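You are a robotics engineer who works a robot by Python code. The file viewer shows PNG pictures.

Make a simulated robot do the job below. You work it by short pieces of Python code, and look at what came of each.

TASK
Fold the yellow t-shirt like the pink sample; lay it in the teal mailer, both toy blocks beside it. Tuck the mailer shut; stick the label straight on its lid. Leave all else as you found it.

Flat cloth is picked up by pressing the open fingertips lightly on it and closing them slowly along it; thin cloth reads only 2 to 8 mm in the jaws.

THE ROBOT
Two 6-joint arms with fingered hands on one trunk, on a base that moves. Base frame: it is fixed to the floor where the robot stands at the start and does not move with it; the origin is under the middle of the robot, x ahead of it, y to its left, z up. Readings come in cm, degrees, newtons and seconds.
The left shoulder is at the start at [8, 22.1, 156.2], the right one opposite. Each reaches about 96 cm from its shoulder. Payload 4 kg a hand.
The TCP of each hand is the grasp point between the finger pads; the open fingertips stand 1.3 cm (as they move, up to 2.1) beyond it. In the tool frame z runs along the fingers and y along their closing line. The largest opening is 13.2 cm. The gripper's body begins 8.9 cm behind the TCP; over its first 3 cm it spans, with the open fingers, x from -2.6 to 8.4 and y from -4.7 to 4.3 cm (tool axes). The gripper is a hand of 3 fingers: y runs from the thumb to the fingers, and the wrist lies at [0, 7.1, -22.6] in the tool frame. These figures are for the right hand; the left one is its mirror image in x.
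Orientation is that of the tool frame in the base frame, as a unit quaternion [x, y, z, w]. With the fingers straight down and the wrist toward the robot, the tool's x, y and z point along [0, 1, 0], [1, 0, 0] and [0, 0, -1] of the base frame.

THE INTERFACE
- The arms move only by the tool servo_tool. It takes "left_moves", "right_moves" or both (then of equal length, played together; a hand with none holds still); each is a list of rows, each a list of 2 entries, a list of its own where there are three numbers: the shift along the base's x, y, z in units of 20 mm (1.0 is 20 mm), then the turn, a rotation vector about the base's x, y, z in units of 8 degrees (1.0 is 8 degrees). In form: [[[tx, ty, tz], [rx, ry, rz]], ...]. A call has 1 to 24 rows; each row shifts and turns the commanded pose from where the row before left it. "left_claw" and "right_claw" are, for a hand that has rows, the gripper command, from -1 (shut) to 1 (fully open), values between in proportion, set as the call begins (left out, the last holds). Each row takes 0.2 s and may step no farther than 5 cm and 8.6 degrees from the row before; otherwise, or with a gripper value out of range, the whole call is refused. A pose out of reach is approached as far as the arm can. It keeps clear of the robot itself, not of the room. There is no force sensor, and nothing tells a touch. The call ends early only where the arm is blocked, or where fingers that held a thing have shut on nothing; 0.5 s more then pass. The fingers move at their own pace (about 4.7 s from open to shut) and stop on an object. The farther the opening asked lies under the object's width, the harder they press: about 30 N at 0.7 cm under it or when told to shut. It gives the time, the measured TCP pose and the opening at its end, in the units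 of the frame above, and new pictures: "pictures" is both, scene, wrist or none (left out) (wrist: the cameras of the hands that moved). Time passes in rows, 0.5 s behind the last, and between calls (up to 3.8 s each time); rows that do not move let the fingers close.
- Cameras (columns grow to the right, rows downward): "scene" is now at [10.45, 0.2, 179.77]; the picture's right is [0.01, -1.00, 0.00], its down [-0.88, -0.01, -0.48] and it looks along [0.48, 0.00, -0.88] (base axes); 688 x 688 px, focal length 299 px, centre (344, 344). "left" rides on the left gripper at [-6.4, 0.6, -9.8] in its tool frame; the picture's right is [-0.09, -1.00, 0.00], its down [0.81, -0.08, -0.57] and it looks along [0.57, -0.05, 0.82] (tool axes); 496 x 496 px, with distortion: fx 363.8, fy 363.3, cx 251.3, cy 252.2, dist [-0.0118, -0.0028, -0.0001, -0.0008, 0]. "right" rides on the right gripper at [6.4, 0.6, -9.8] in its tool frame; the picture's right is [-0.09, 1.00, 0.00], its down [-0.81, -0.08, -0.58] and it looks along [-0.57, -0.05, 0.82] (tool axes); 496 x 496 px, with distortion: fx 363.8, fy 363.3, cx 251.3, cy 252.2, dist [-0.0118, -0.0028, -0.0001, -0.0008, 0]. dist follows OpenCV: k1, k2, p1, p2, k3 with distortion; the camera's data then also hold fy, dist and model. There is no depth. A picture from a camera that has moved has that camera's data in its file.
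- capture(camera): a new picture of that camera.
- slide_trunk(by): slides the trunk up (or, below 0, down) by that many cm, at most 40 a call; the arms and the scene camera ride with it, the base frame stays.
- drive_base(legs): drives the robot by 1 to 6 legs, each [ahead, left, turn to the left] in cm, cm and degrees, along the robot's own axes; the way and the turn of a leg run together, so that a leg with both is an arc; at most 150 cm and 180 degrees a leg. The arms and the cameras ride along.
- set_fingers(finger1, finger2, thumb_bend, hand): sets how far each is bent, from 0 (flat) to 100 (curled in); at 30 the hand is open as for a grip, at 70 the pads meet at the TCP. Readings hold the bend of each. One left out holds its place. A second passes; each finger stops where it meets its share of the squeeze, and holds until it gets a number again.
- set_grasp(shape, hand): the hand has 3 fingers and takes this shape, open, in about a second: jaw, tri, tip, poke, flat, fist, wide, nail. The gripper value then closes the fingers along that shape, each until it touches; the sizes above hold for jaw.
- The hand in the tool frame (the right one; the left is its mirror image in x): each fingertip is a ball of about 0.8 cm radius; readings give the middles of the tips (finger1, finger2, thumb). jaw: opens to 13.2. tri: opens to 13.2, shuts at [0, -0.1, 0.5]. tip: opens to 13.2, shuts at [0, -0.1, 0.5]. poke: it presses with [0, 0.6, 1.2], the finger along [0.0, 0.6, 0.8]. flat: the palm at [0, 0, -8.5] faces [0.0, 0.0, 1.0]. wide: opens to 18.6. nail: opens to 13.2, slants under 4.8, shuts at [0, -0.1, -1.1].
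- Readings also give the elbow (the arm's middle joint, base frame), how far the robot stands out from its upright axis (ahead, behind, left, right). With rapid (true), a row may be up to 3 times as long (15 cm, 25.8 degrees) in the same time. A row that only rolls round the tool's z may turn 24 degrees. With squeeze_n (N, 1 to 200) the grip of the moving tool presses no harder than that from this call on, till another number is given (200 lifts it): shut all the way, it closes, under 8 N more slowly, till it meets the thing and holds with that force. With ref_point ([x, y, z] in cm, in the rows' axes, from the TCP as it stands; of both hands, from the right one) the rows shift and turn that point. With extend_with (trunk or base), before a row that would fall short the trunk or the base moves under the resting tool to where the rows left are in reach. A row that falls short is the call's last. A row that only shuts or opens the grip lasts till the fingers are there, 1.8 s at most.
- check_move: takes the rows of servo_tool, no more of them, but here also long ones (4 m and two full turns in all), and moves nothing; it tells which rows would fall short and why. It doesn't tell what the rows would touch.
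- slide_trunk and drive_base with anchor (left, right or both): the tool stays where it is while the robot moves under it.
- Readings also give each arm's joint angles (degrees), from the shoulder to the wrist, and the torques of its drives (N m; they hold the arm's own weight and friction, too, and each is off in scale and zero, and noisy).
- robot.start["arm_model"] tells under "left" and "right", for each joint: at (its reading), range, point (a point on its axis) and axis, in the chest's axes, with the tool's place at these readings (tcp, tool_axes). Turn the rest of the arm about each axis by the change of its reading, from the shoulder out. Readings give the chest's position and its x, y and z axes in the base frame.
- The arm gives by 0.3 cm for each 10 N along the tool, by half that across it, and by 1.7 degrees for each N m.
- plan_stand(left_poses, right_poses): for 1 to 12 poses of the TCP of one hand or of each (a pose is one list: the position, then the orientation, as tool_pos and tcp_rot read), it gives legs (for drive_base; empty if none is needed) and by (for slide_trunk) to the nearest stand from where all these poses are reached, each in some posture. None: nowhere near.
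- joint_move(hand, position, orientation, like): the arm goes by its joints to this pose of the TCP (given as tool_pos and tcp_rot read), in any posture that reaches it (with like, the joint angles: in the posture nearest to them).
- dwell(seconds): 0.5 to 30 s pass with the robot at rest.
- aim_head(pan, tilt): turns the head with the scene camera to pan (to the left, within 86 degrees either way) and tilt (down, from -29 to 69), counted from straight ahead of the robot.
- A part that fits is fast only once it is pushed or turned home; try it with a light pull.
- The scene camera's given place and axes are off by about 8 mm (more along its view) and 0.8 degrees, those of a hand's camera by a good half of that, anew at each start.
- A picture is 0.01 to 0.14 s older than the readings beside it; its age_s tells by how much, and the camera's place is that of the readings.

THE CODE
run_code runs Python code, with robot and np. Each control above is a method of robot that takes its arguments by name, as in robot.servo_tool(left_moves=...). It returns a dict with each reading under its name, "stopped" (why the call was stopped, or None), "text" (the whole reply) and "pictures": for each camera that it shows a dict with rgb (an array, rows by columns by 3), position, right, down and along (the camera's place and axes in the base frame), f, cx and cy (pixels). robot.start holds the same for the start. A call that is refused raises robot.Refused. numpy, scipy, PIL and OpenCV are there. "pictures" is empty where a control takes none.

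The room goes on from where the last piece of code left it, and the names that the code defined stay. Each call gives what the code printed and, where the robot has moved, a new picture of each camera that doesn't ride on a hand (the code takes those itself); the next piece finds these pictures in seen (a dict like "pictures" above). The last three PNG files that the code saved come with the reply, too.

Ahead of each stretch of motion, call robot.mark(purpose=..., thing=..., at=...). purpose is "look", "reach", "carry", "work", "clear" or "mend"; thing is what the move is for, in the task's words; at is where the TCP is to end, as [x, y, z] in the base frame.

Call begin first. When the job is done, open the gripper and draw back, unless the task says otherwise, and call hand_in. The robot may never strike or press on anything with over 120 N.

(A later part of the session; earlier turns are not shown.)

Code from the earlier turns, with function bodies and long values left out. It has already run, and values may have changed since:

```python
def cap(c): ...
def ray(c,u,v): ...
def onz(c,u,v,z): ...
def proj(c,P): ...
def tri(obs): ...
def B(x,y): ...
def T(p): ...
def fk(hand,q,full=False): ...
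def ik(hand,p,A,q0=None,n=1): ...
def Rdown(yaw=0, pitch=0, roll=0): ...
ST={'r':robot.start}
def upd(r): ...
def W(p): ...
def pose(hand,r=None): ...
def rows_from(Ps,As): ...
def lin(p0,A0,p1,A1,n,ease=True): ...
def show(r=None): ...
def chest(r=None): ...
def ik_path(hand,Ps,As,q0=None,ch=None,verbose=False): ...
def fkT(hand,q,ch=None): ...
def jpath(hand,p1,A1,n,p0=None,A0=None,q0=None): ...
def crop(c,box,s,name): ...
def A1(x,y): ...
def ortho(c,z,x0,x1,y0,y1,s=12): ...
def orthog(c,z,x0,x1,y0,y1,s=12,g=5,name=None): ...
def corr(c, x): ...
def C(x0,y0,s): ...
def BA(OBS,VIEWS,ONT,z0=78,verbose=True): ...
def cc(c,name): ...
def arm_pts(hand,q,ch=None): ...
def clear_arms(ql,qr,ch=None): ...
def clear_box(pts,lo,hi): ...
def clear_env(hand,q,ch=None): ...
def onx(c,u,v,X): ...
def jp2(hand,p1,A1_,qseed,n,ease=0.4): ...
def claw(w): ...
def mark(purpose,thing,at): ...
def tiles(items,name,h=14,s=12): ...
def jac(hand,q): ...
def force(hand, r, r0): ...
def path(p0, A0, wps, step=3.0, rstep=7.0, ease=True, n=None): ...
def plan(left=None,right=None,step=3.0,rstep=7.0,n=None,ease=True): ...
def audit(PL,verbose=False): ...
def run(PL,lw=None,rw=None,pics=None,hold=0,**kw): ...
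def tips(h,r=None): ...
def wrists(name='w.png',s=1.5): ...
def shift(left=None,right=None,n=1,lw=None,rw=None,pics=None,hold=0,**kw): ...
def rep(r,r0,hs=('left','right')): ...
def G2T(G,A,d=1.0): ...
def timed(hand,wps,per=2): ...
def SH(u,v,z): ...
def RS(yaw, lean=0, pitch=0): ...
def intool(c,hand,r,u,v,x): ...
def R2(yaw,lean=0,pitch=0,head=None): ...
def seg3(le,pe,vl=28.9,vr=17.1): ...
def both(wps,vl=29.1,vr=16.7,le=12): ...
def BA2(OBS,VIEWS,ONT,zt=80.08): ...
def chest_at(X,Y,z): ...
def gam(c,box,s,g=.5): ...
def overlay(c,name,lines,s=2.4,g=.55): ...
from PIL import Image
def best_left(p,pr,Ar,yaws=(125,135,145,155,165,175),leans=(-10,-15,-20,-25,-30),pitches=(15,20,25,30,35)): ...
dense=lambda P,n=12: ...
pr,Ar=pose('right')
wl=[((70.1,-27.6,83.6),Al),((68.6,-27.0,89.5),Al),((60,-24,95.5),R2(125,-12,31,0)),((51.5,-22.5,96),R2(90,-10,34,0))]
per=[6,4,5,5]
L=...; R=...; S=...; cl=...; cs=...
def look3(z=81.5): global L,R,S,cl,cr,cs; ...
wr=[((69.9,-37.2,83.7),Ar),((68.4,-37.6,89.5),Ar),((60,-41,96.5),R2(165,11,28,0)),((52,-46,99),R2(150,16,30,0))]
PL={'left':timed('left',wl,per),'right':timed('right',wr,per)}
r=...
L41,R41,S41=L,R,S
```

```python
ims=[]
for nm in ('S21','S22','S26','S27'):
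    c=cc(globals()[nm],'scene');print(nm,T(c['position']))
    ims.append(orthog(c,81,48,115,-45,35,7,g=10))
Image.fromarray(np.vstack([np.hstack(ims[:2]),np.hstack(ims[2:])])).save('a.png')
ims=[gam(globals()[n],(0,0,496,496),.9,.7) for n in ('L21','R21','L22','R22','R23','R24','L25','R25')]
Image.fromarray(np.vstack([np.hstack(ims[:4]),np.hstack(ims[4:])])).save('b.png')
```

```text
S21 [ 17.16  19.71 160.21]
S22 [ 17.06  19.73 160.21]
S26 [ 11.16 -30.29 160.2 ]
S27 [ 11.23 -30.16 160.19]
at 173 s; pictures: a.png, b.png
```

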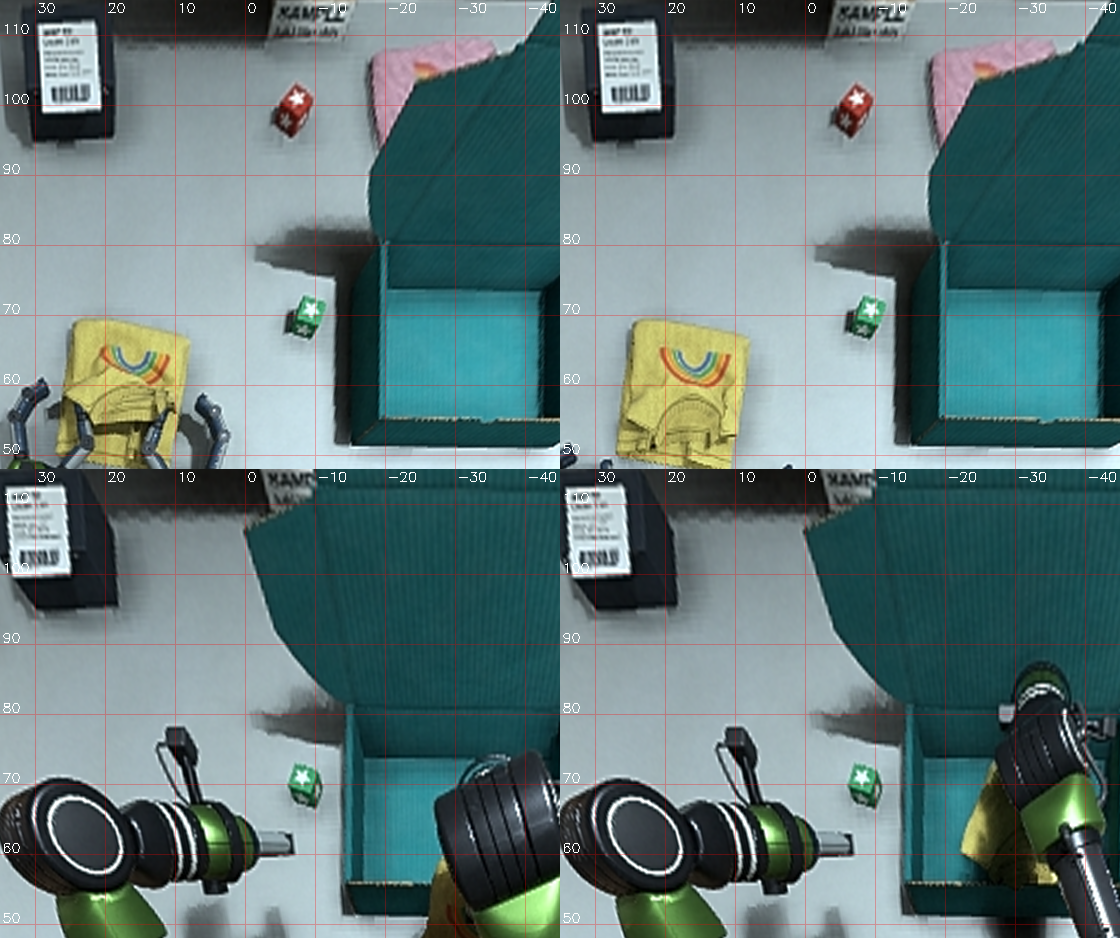

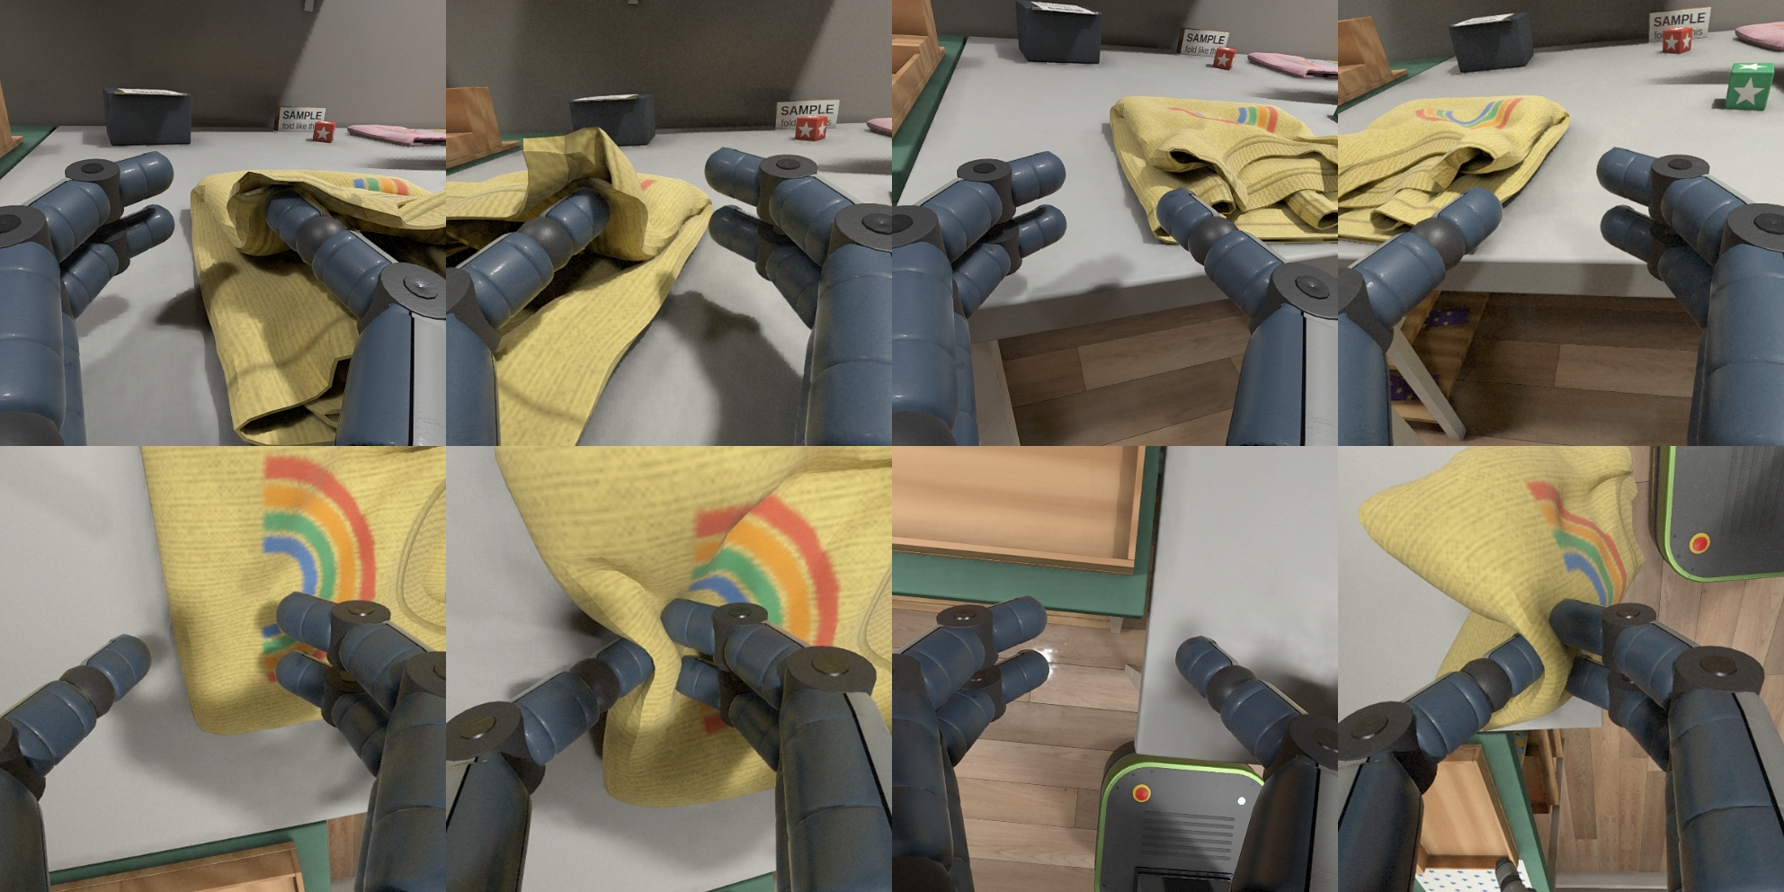

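```python
AT=R2(90,-1.5,12,0)
PL={'left':timed('left',[((57,-24.8,94),R2(90,-6,24,0)),((61.2,-25.8,89),R2(90,-2,15,0))],[3,3])}
Q=audit(PL)
q,e=ik_path('left',[np.array((61.3,-25.9,82.2)),np.array((59.3,-27.4,82.2))],[AT,AT],q0=Q['left'][-1]);print(q.round(),e,clear_env('left',q[0]),clear_env('left',q[1]))
r=robot.check_move(left_moves=rows_from(*PL['left']));print(r['text'][:200])
if r['text'].startswith('every row'):
    mark('mend','yellow t-shirt',(61.2,-25.8,89))
    r=run(PL,lw=8.4);print(r['stopped']);show()
    L=cap('left');cl=cc(L,'left');L42=L
    Image.fromarray(gam(L,(0,0,496,496),2.6,.7)).save('l.png')
    Image.fromarray(np.hstack([orthog(c,82.0,52,76,-40,-15,34,g=2) for c in (cc(L41,'left'),cl)])).save('o2.png')
```

```text
left n 6 ikerr 0.0 qend [-12.  17.   0.  92.  38. -86. 102.] maxdq 7.0 env {'lid': 6.8, 'wingL': 9.7, 'wingLlow': 11.0, 'wingR': 17.9, 'wallL': 5.7, 'wallR': 13.7, 'wallF': 5.5, 'wallB': 11.0, 'shelf': 30.6}
arms 15.4
[[-12.  18.   0.  81.  39. -80.  97.]
 [-14.  15.   0.  84.  38. -79.  99.]] [0. 0.] {'lid': 6.1, 'wingL': 9.3, 'wingLlow': 9.3, 'wingR': 17.4, 'wallL': 3.7, 'wallR': 12.5, 'wallF': 4.4, 'wallB': 7.7, 'shelf': 33.0} {'lid': 8.1, 'wingL': 11.8, 'wingLlow': 11.8, 'wingR': 17.1, 'wallL': 5.2, 'wallR': 11.0, 'wallF': 3.0, 'wallB': 9.5, 'shelf': 35.0}
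every row is in reach
left fingertips at the last pose, as now bent (base frame): [[66.5, 5.7, 88.7], [64.4, 4.7, 88.1], [67.4, 1.1, 88.7]]
None
t 174.4 base [  0.74 -29.72] 25.1 chest z 137.2
left [ 61.09 -25.76  88.99] z [ 0.26 -0.04 -0.96] y [ 0.01  1.   -0.04] w 8.32 q [-12.0, 16.5, 0.0, 93.7, 38.1, -86.3, 101.9]
right [ 51.99 -46.    98.95] z [ 0.48  0.28 -0.83] y [-0.82  0.48 -0.31] w 2.8 q [-6.6, -11.0, 0.0, 135.0, -12.9, -61.2, -137.6]
at 174 s; pictures: scene, l.png, o2.png
```

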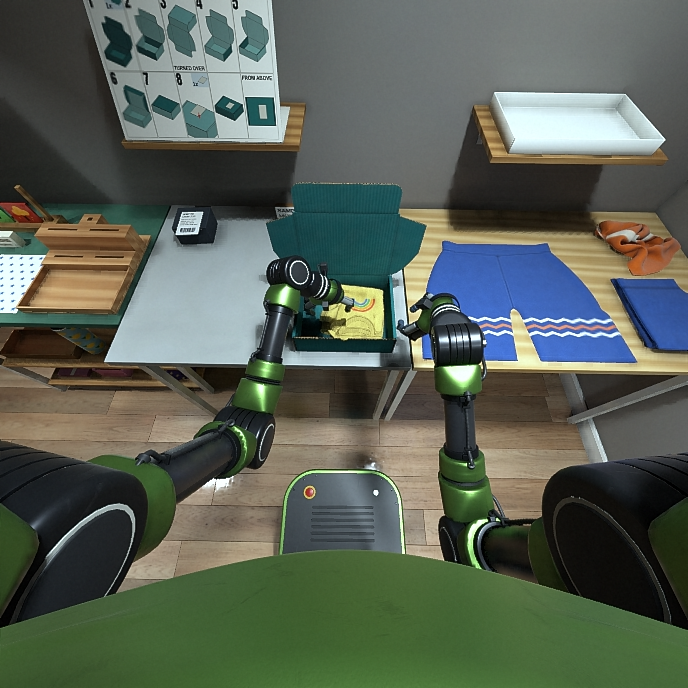

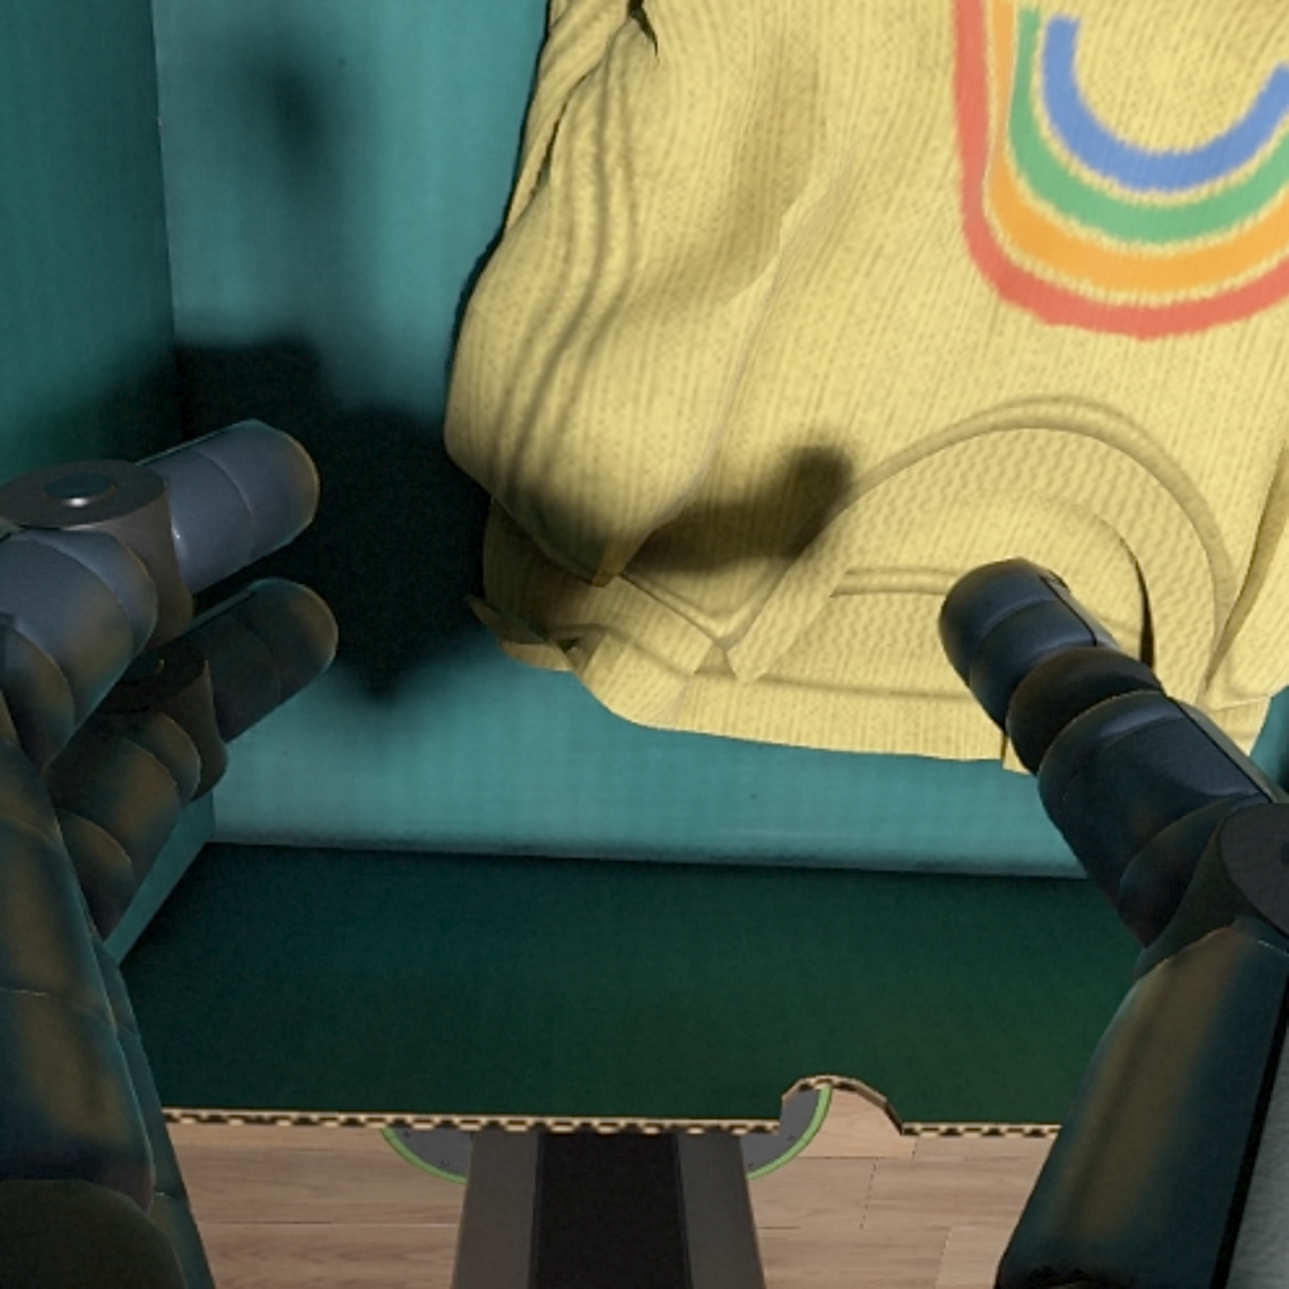

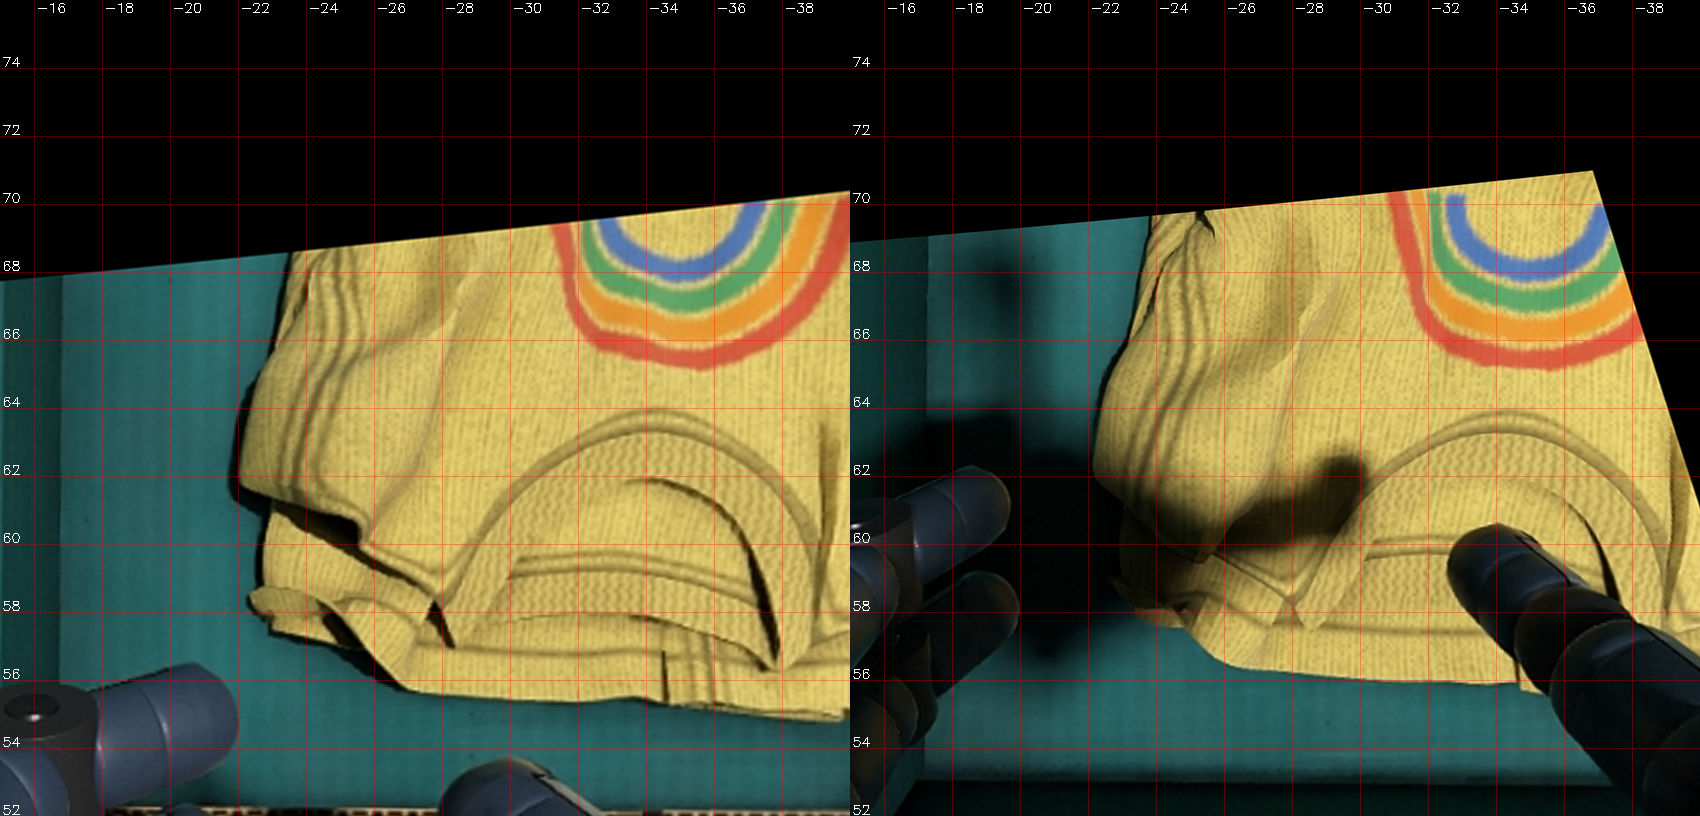

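```python
r0=ST['r']
PL={'left':timed('left',[((62.3,-25.8,84.2),AT),((62.3,-25.8,82.35),AT)],[3,3])}
mark('mend','yellow t-shirt',(62.3,-25.8,82.35))
r=run(PL);print(r['stopped']);rep(r,r0,('left',));print(tips('left'));print(r0['left_bend'])
L=cap('left');cl=cc(L,'left')
Image.fromarray(gam(L,(0,0,496,496),2.2,.6)).save('l.png')
```

```text
None
left [ 62.34 -25.8   82.36] F [-0.13 -0.2   0.09] bend [45.0, 45.0, 45.0] w 8.32 tipz [81.97 81.47 82.13]
[[ 63.62 -20.93  81.97]
 [ 61.19 -20.93  81.47]
 [ 62.35 -30.92  82.13]]
[45.0, 45.0, 45.0]
at 176 s; pictures: scene, l.png
```

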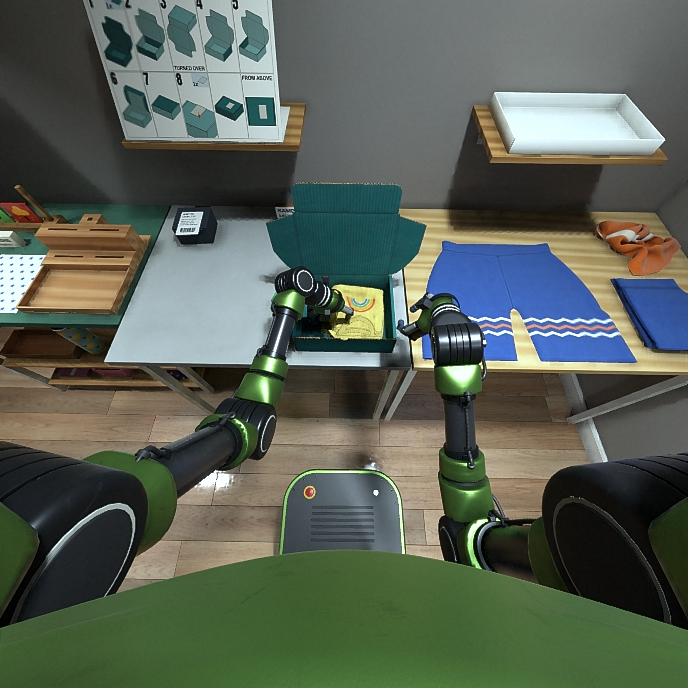

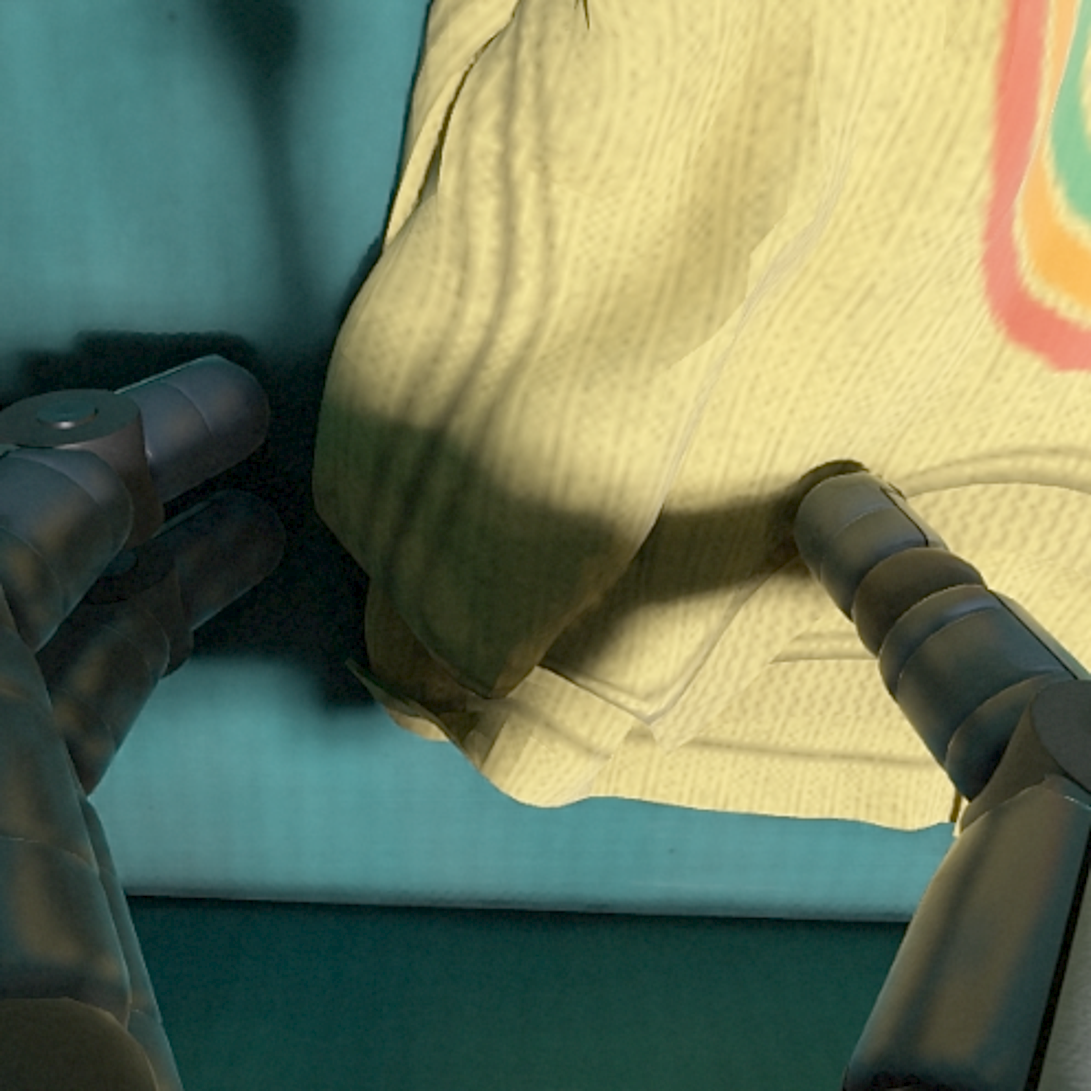

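```python
AT0=R2(90,0,12,0)
PL={'left':timed('left',[((62.3,-25.8,82.08),AT0),((60.2,-25.8,82.08),AT0)],[2,4])}
mark('mend','yellow t-shirt',(60.2,-25.8,82.08))
r=run(PL);print(r['stopped']);rep(r,r0,('left',))
L=cap('left');cl=cc(L,'left');S=cap('scene');cs=cc(S,'scene')
Image.fromarray(gam(L,(0,0,496,496),2.2,.6)).save('l.png')
Image.fromarray(np.hstack([orthog(cc(S41,'scene'),81.8,50,78,-46,-15,24,g=5),orthog(cs,81.8,50,78,-46,-15,24,g=5)])).save('o2.png')
```

```text
None
left [ 60.25 -25.78  82.08] F [ 1.12 -0.75  0.04] bend [45.0, 45.0, 45.0] w 8.28 tipz [81.84 81.34 81.7 ]
at 178 s; pictures: scene, l.png, o2.png
```

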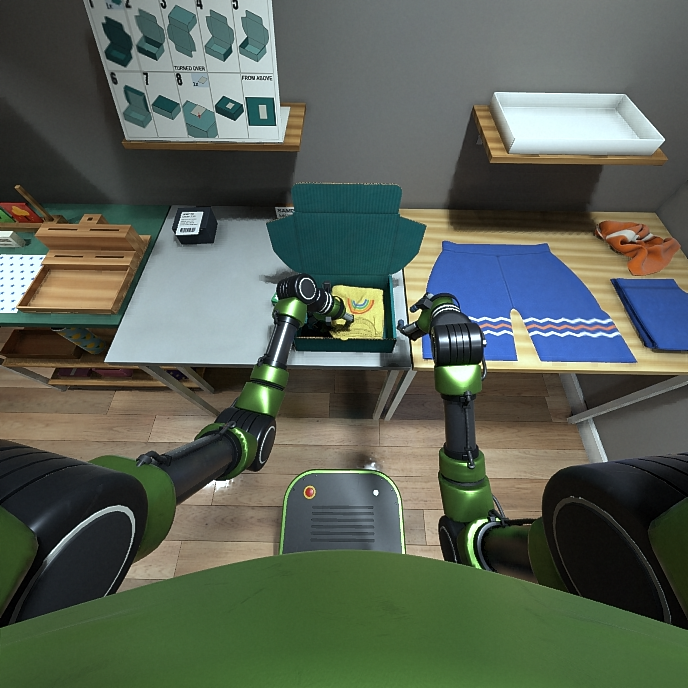

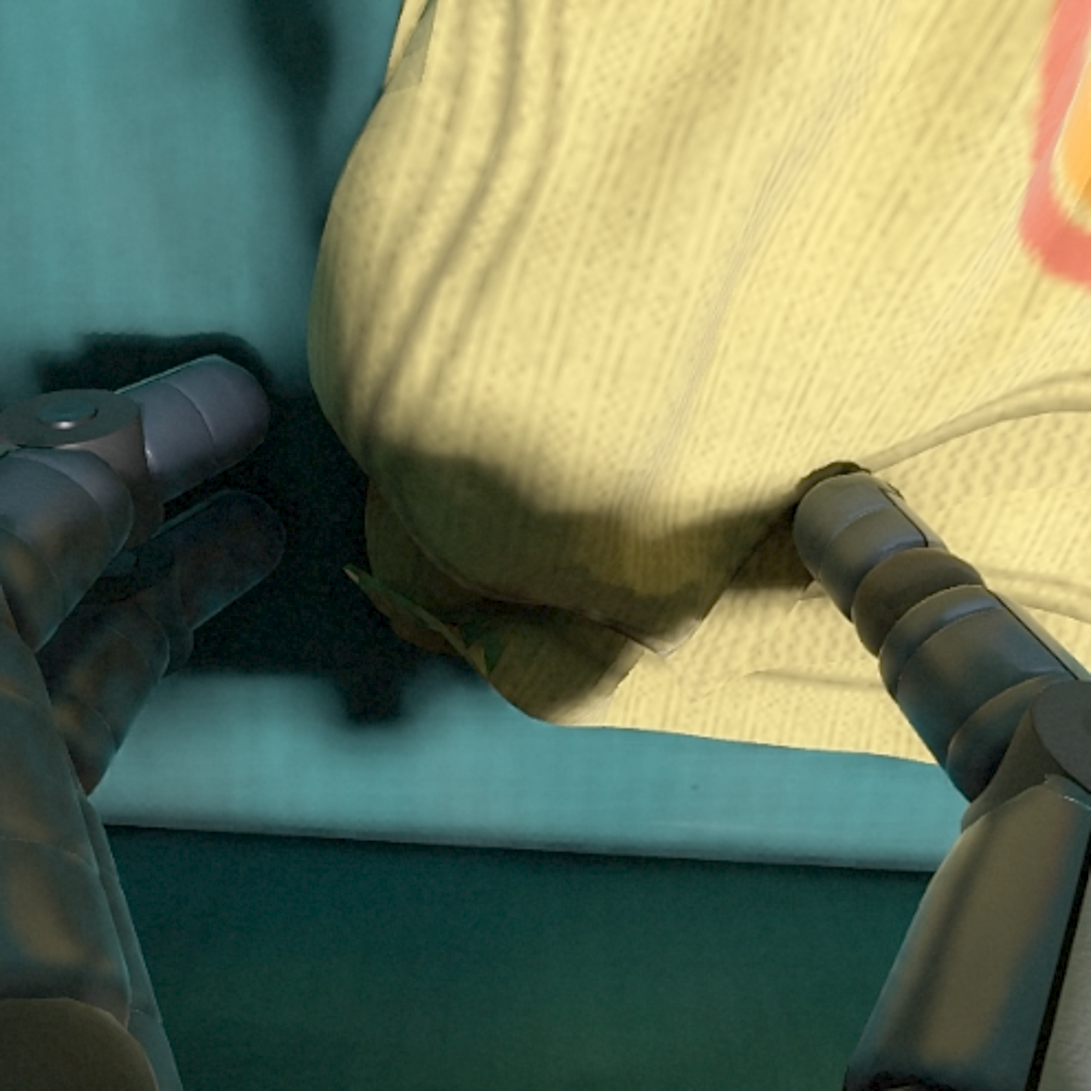

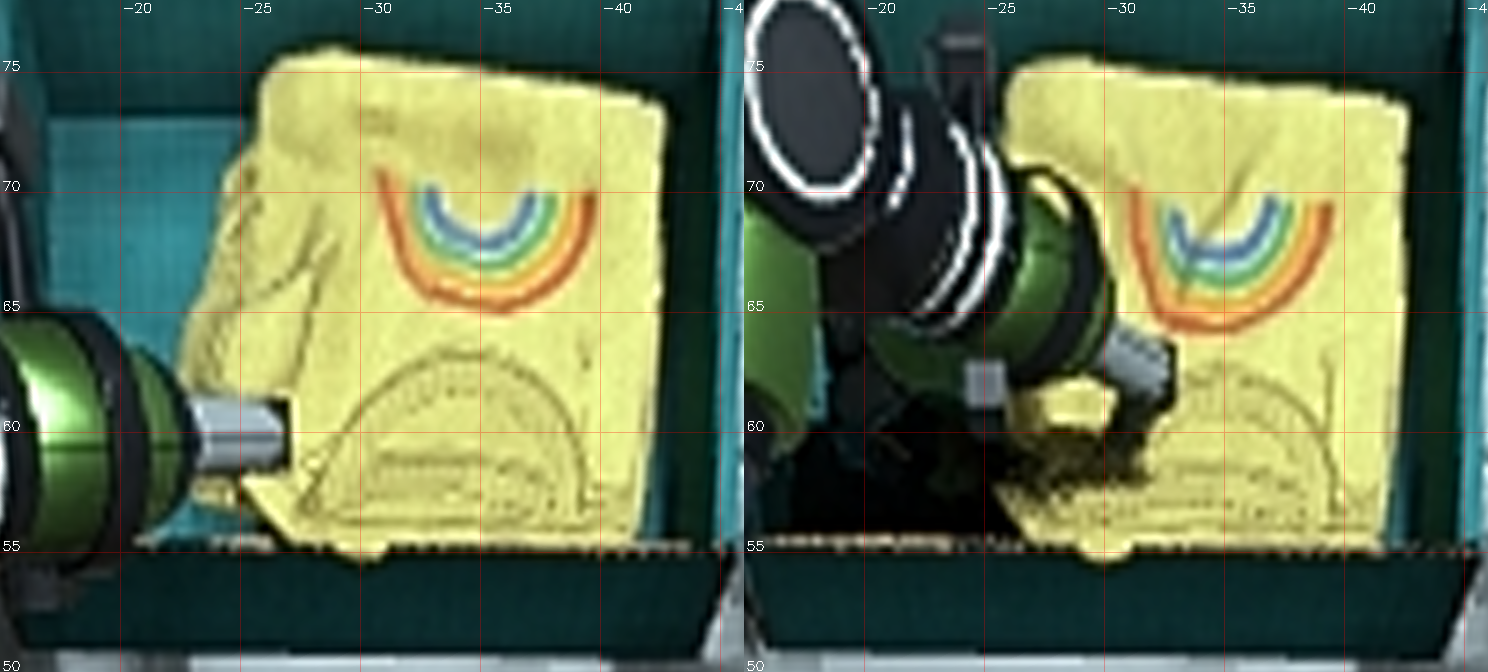

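```python
AT1=R2(90,2.5,12,0)
PL={'left':timed('left',[((60.1,-26.2,81.97),AT1),((59.6,-27.5,81.93),AT1)],[1,4])}
mark('mend','yellow t-shirt',(59.6,-27.5,81.93))
r=run(PL,lw=5.0,hold=1);print(r['stopped']);rep(r,r0,('left',));print(tips('left'))
L=cap('left');cl=cc(L,'left');S=cap('scene');cs=cc(S,'scene')
Image.fromarray(gam(L,(0,0,496,496),2.2,.6)).save('l.png')
Image.fromarray(np.hstack([orthog(cl,81.8,50,78,-46,-15,24,g=5),orthog(cs,81.8,50,78,-46,-15,24,g=5)])).save('o2.png')
```

```text
None
left [ 59.6  -27.49  81.92] F [0.52 0.42 1.31] bend [62.0, 62.0, 61.0] w 3.24 tipz [81.89 81.37 81.67]
[[ 60.79 -25.23  81.89]
 [ 58.49 -25.28  81.37]
 [ 59.72 -29.59  81.67]]
at 180 s; pictures: scene, l.png, o2.png
```

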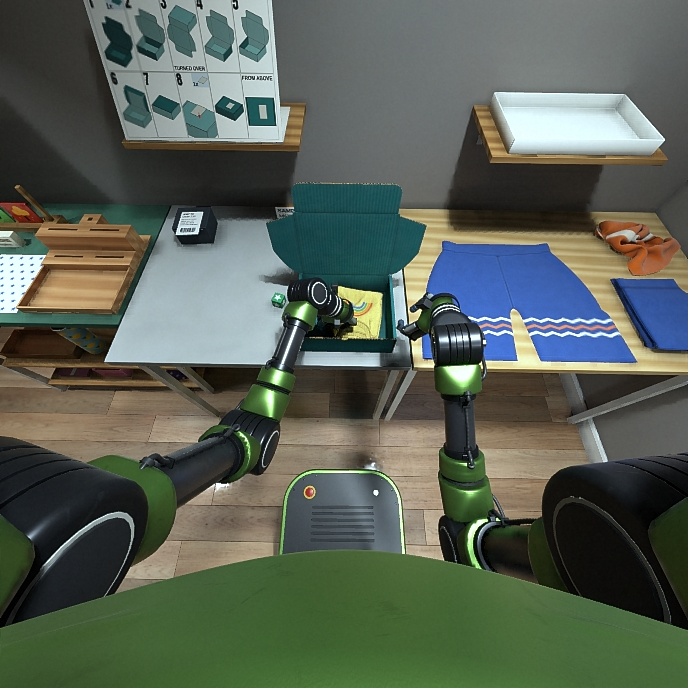

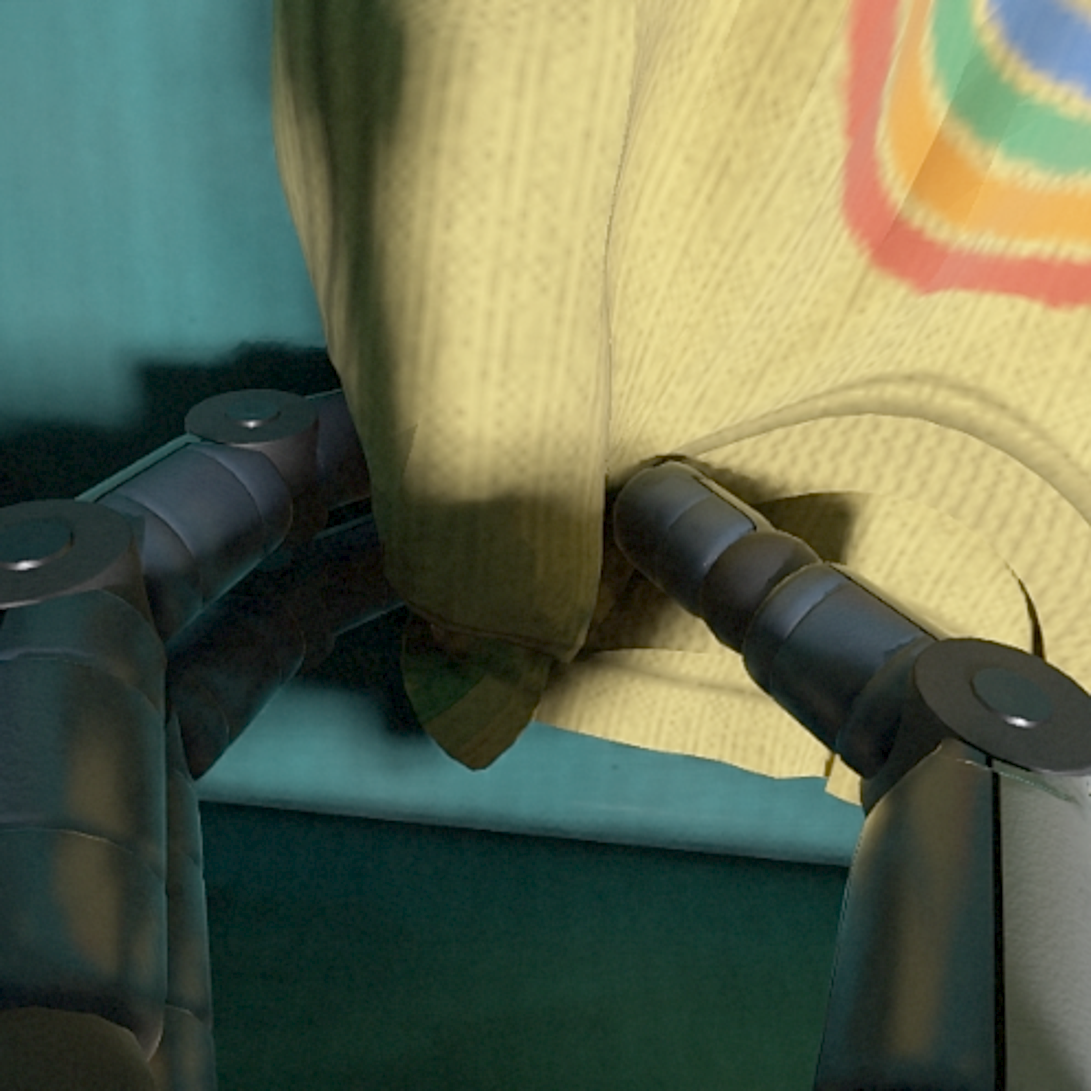

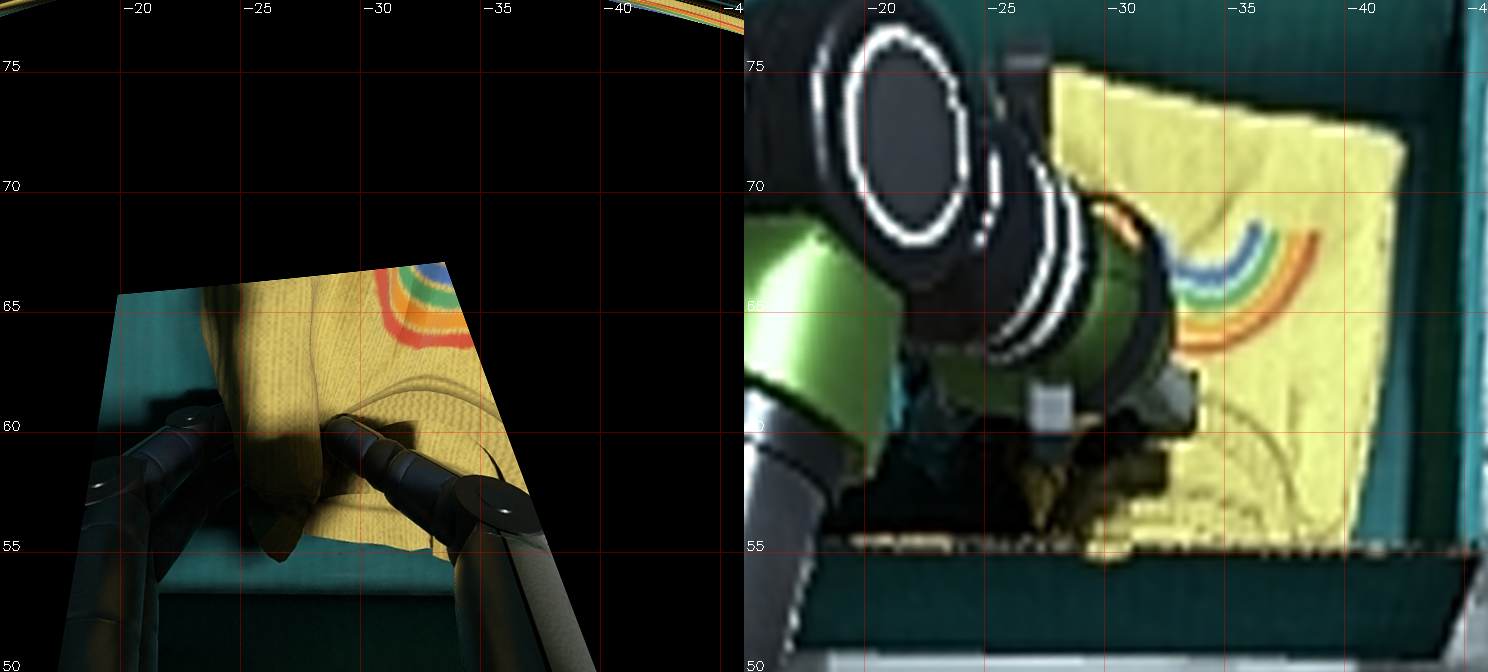

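```python
mark('mend','yellow t-shirt',(58.8,-26.6,81.93))
PL={'left':timed('left',[((58.8,-28.6,81.92),AT1)],[3])}
r=run(PL);print(r['stopped']);rep(r,r0,('left',))
L=cap('left');cl=cc(L,'left');S=cap('scene');cs=cc(S,'scene')
oA=np.hstack([orthog(cl,81.8,50,78,-46,-15,20,g=5),orthog(cs,81.8,50,78,-46,-15,20,g=5)])
Image.fromarray(oA).save('o2.png')
Image.fromarray(gam(L,(0,0,496,496),2.2,.45)).save('l.png')
```

```text
None
left [ 58.82 -28.61  82.01] F [0.37 0.9  4.25] bend [62.0, 61.0, 61.0] w 2.92 tipz [81.82 81.31 81.64]
at 181 s; pictures: scene, o2.png, l.png
```

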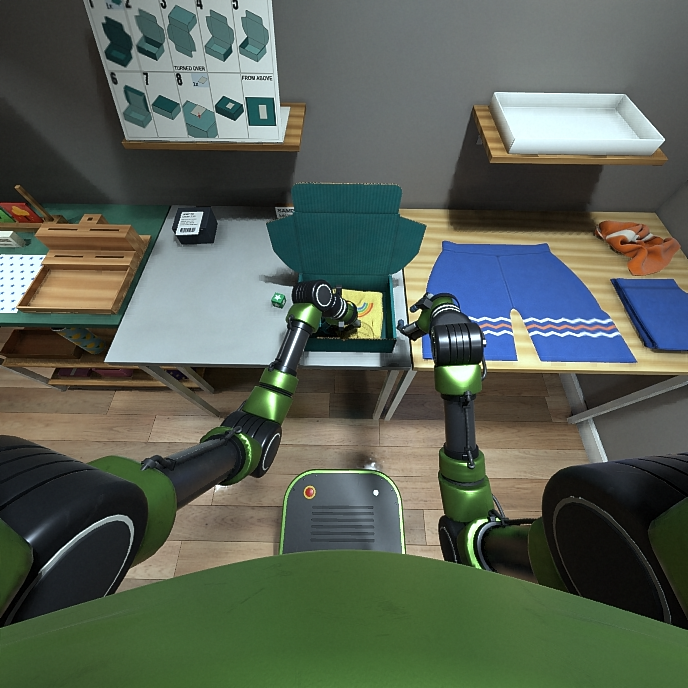

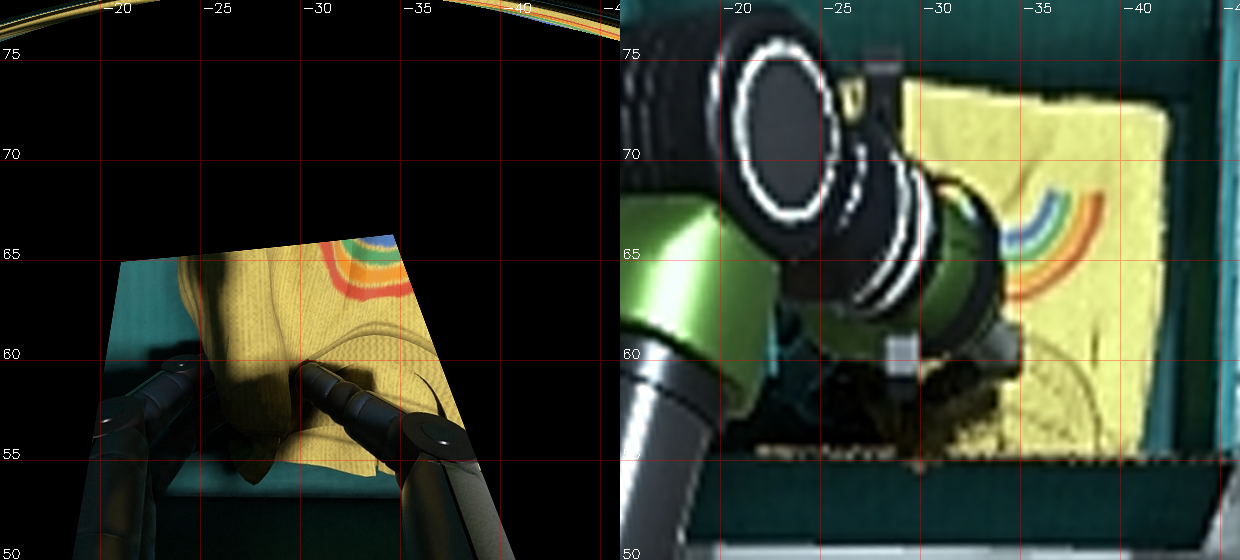

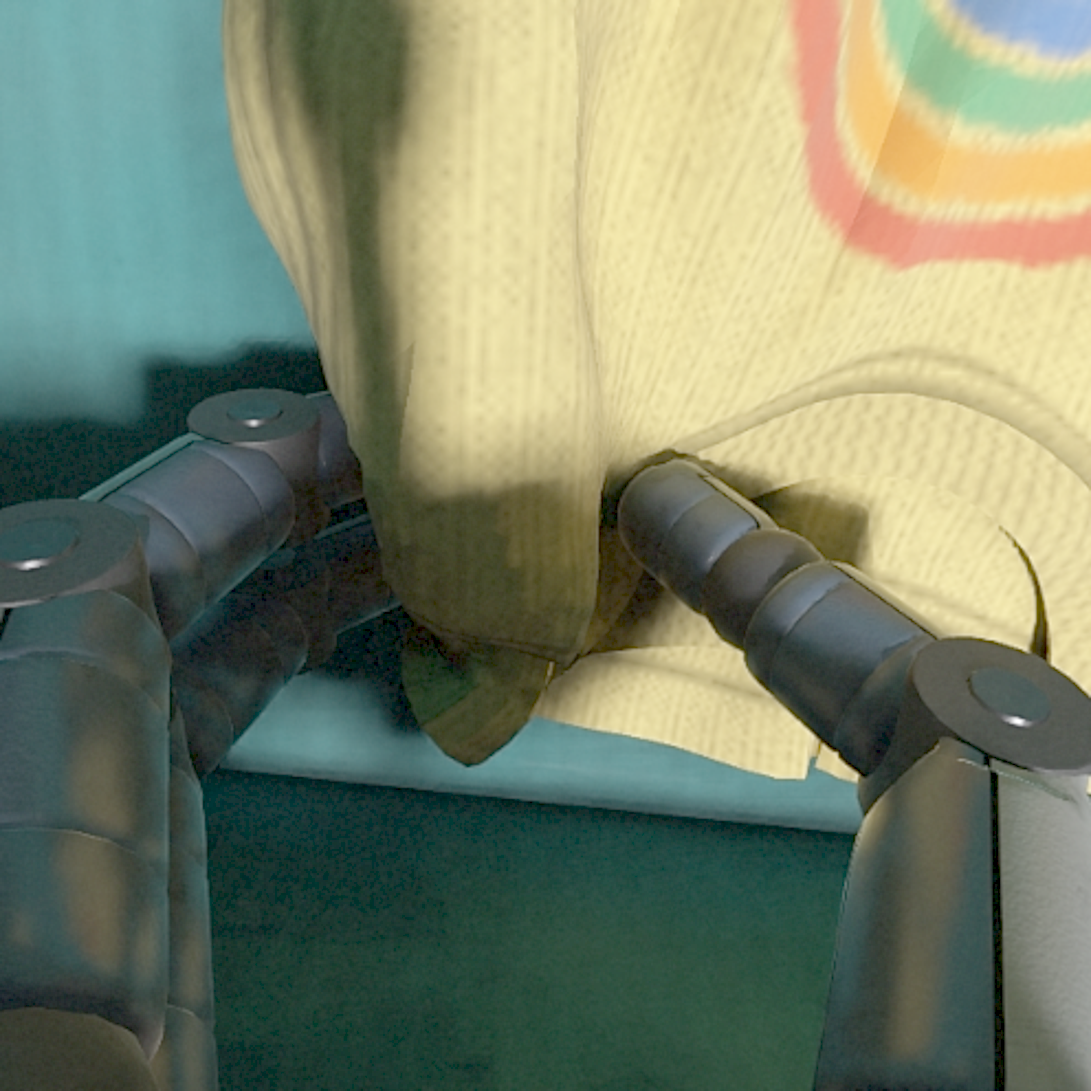

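```python
mark('clear','yellow t-shirt',(57,-23,95))
PL={'left':timed('left',[((58.8,-28.3,82.6),AT1),((58.8,-26.6,82.9),AT1),((58.8,-25.5,88),R2(90,-2,18,0)),((56.5,-23,96),R2(90,-10,32,0))],[2,5,3,4])}
Q=audit(PL)
r=run(PL,lw=7.0);print(r['stopped']);show()
look3(81.8)
Image.fromarray(np.hstack([orthog(c,81.8,50,78,-46,-15,28,g=5) for c in (cs,cl)])).save('o.png')
Image.fromarray(gam(L,(0,0,496,400),3,.7)).save('w.png')
```

```text
left n 14 ikerr 0.0 qend [ -6.   3.   0. 117.  47. -84.  92.] maxdq 5.0 env {'lid': 8.6, 'wingL': 12.0, 'wingLlow': 12.0, 'wingR': 15.8, 'wallL': 4.2, 'wallR': 9.5, 'wallF': 2.6, 'wallB': 9.8, 'shelf': 33.6}
arms 12.3
None
t 184.5 base [  0.74 -29.72] 25.1 chest z 137.2
left [ 56.43 -22.97  95.91] z [ 0.52 -0.17 -0.84] y [ 0.09  0.98 -0.15] w 7.04 q [-6.6, 2.6, 0.0, 117.5, 46.3, -84.4, 92.4]
right [ 52.02 -45.99  98.94] z [ 0.48  0.28 -0.83] y [-0.82  0.48 -0.31] w 2.8 q [-6.6, -10.9, 0.0, 134.9, -12.8, -61.2, -137.6]
at 185 s; pictures: scene, s.png, o.png, w.png
```

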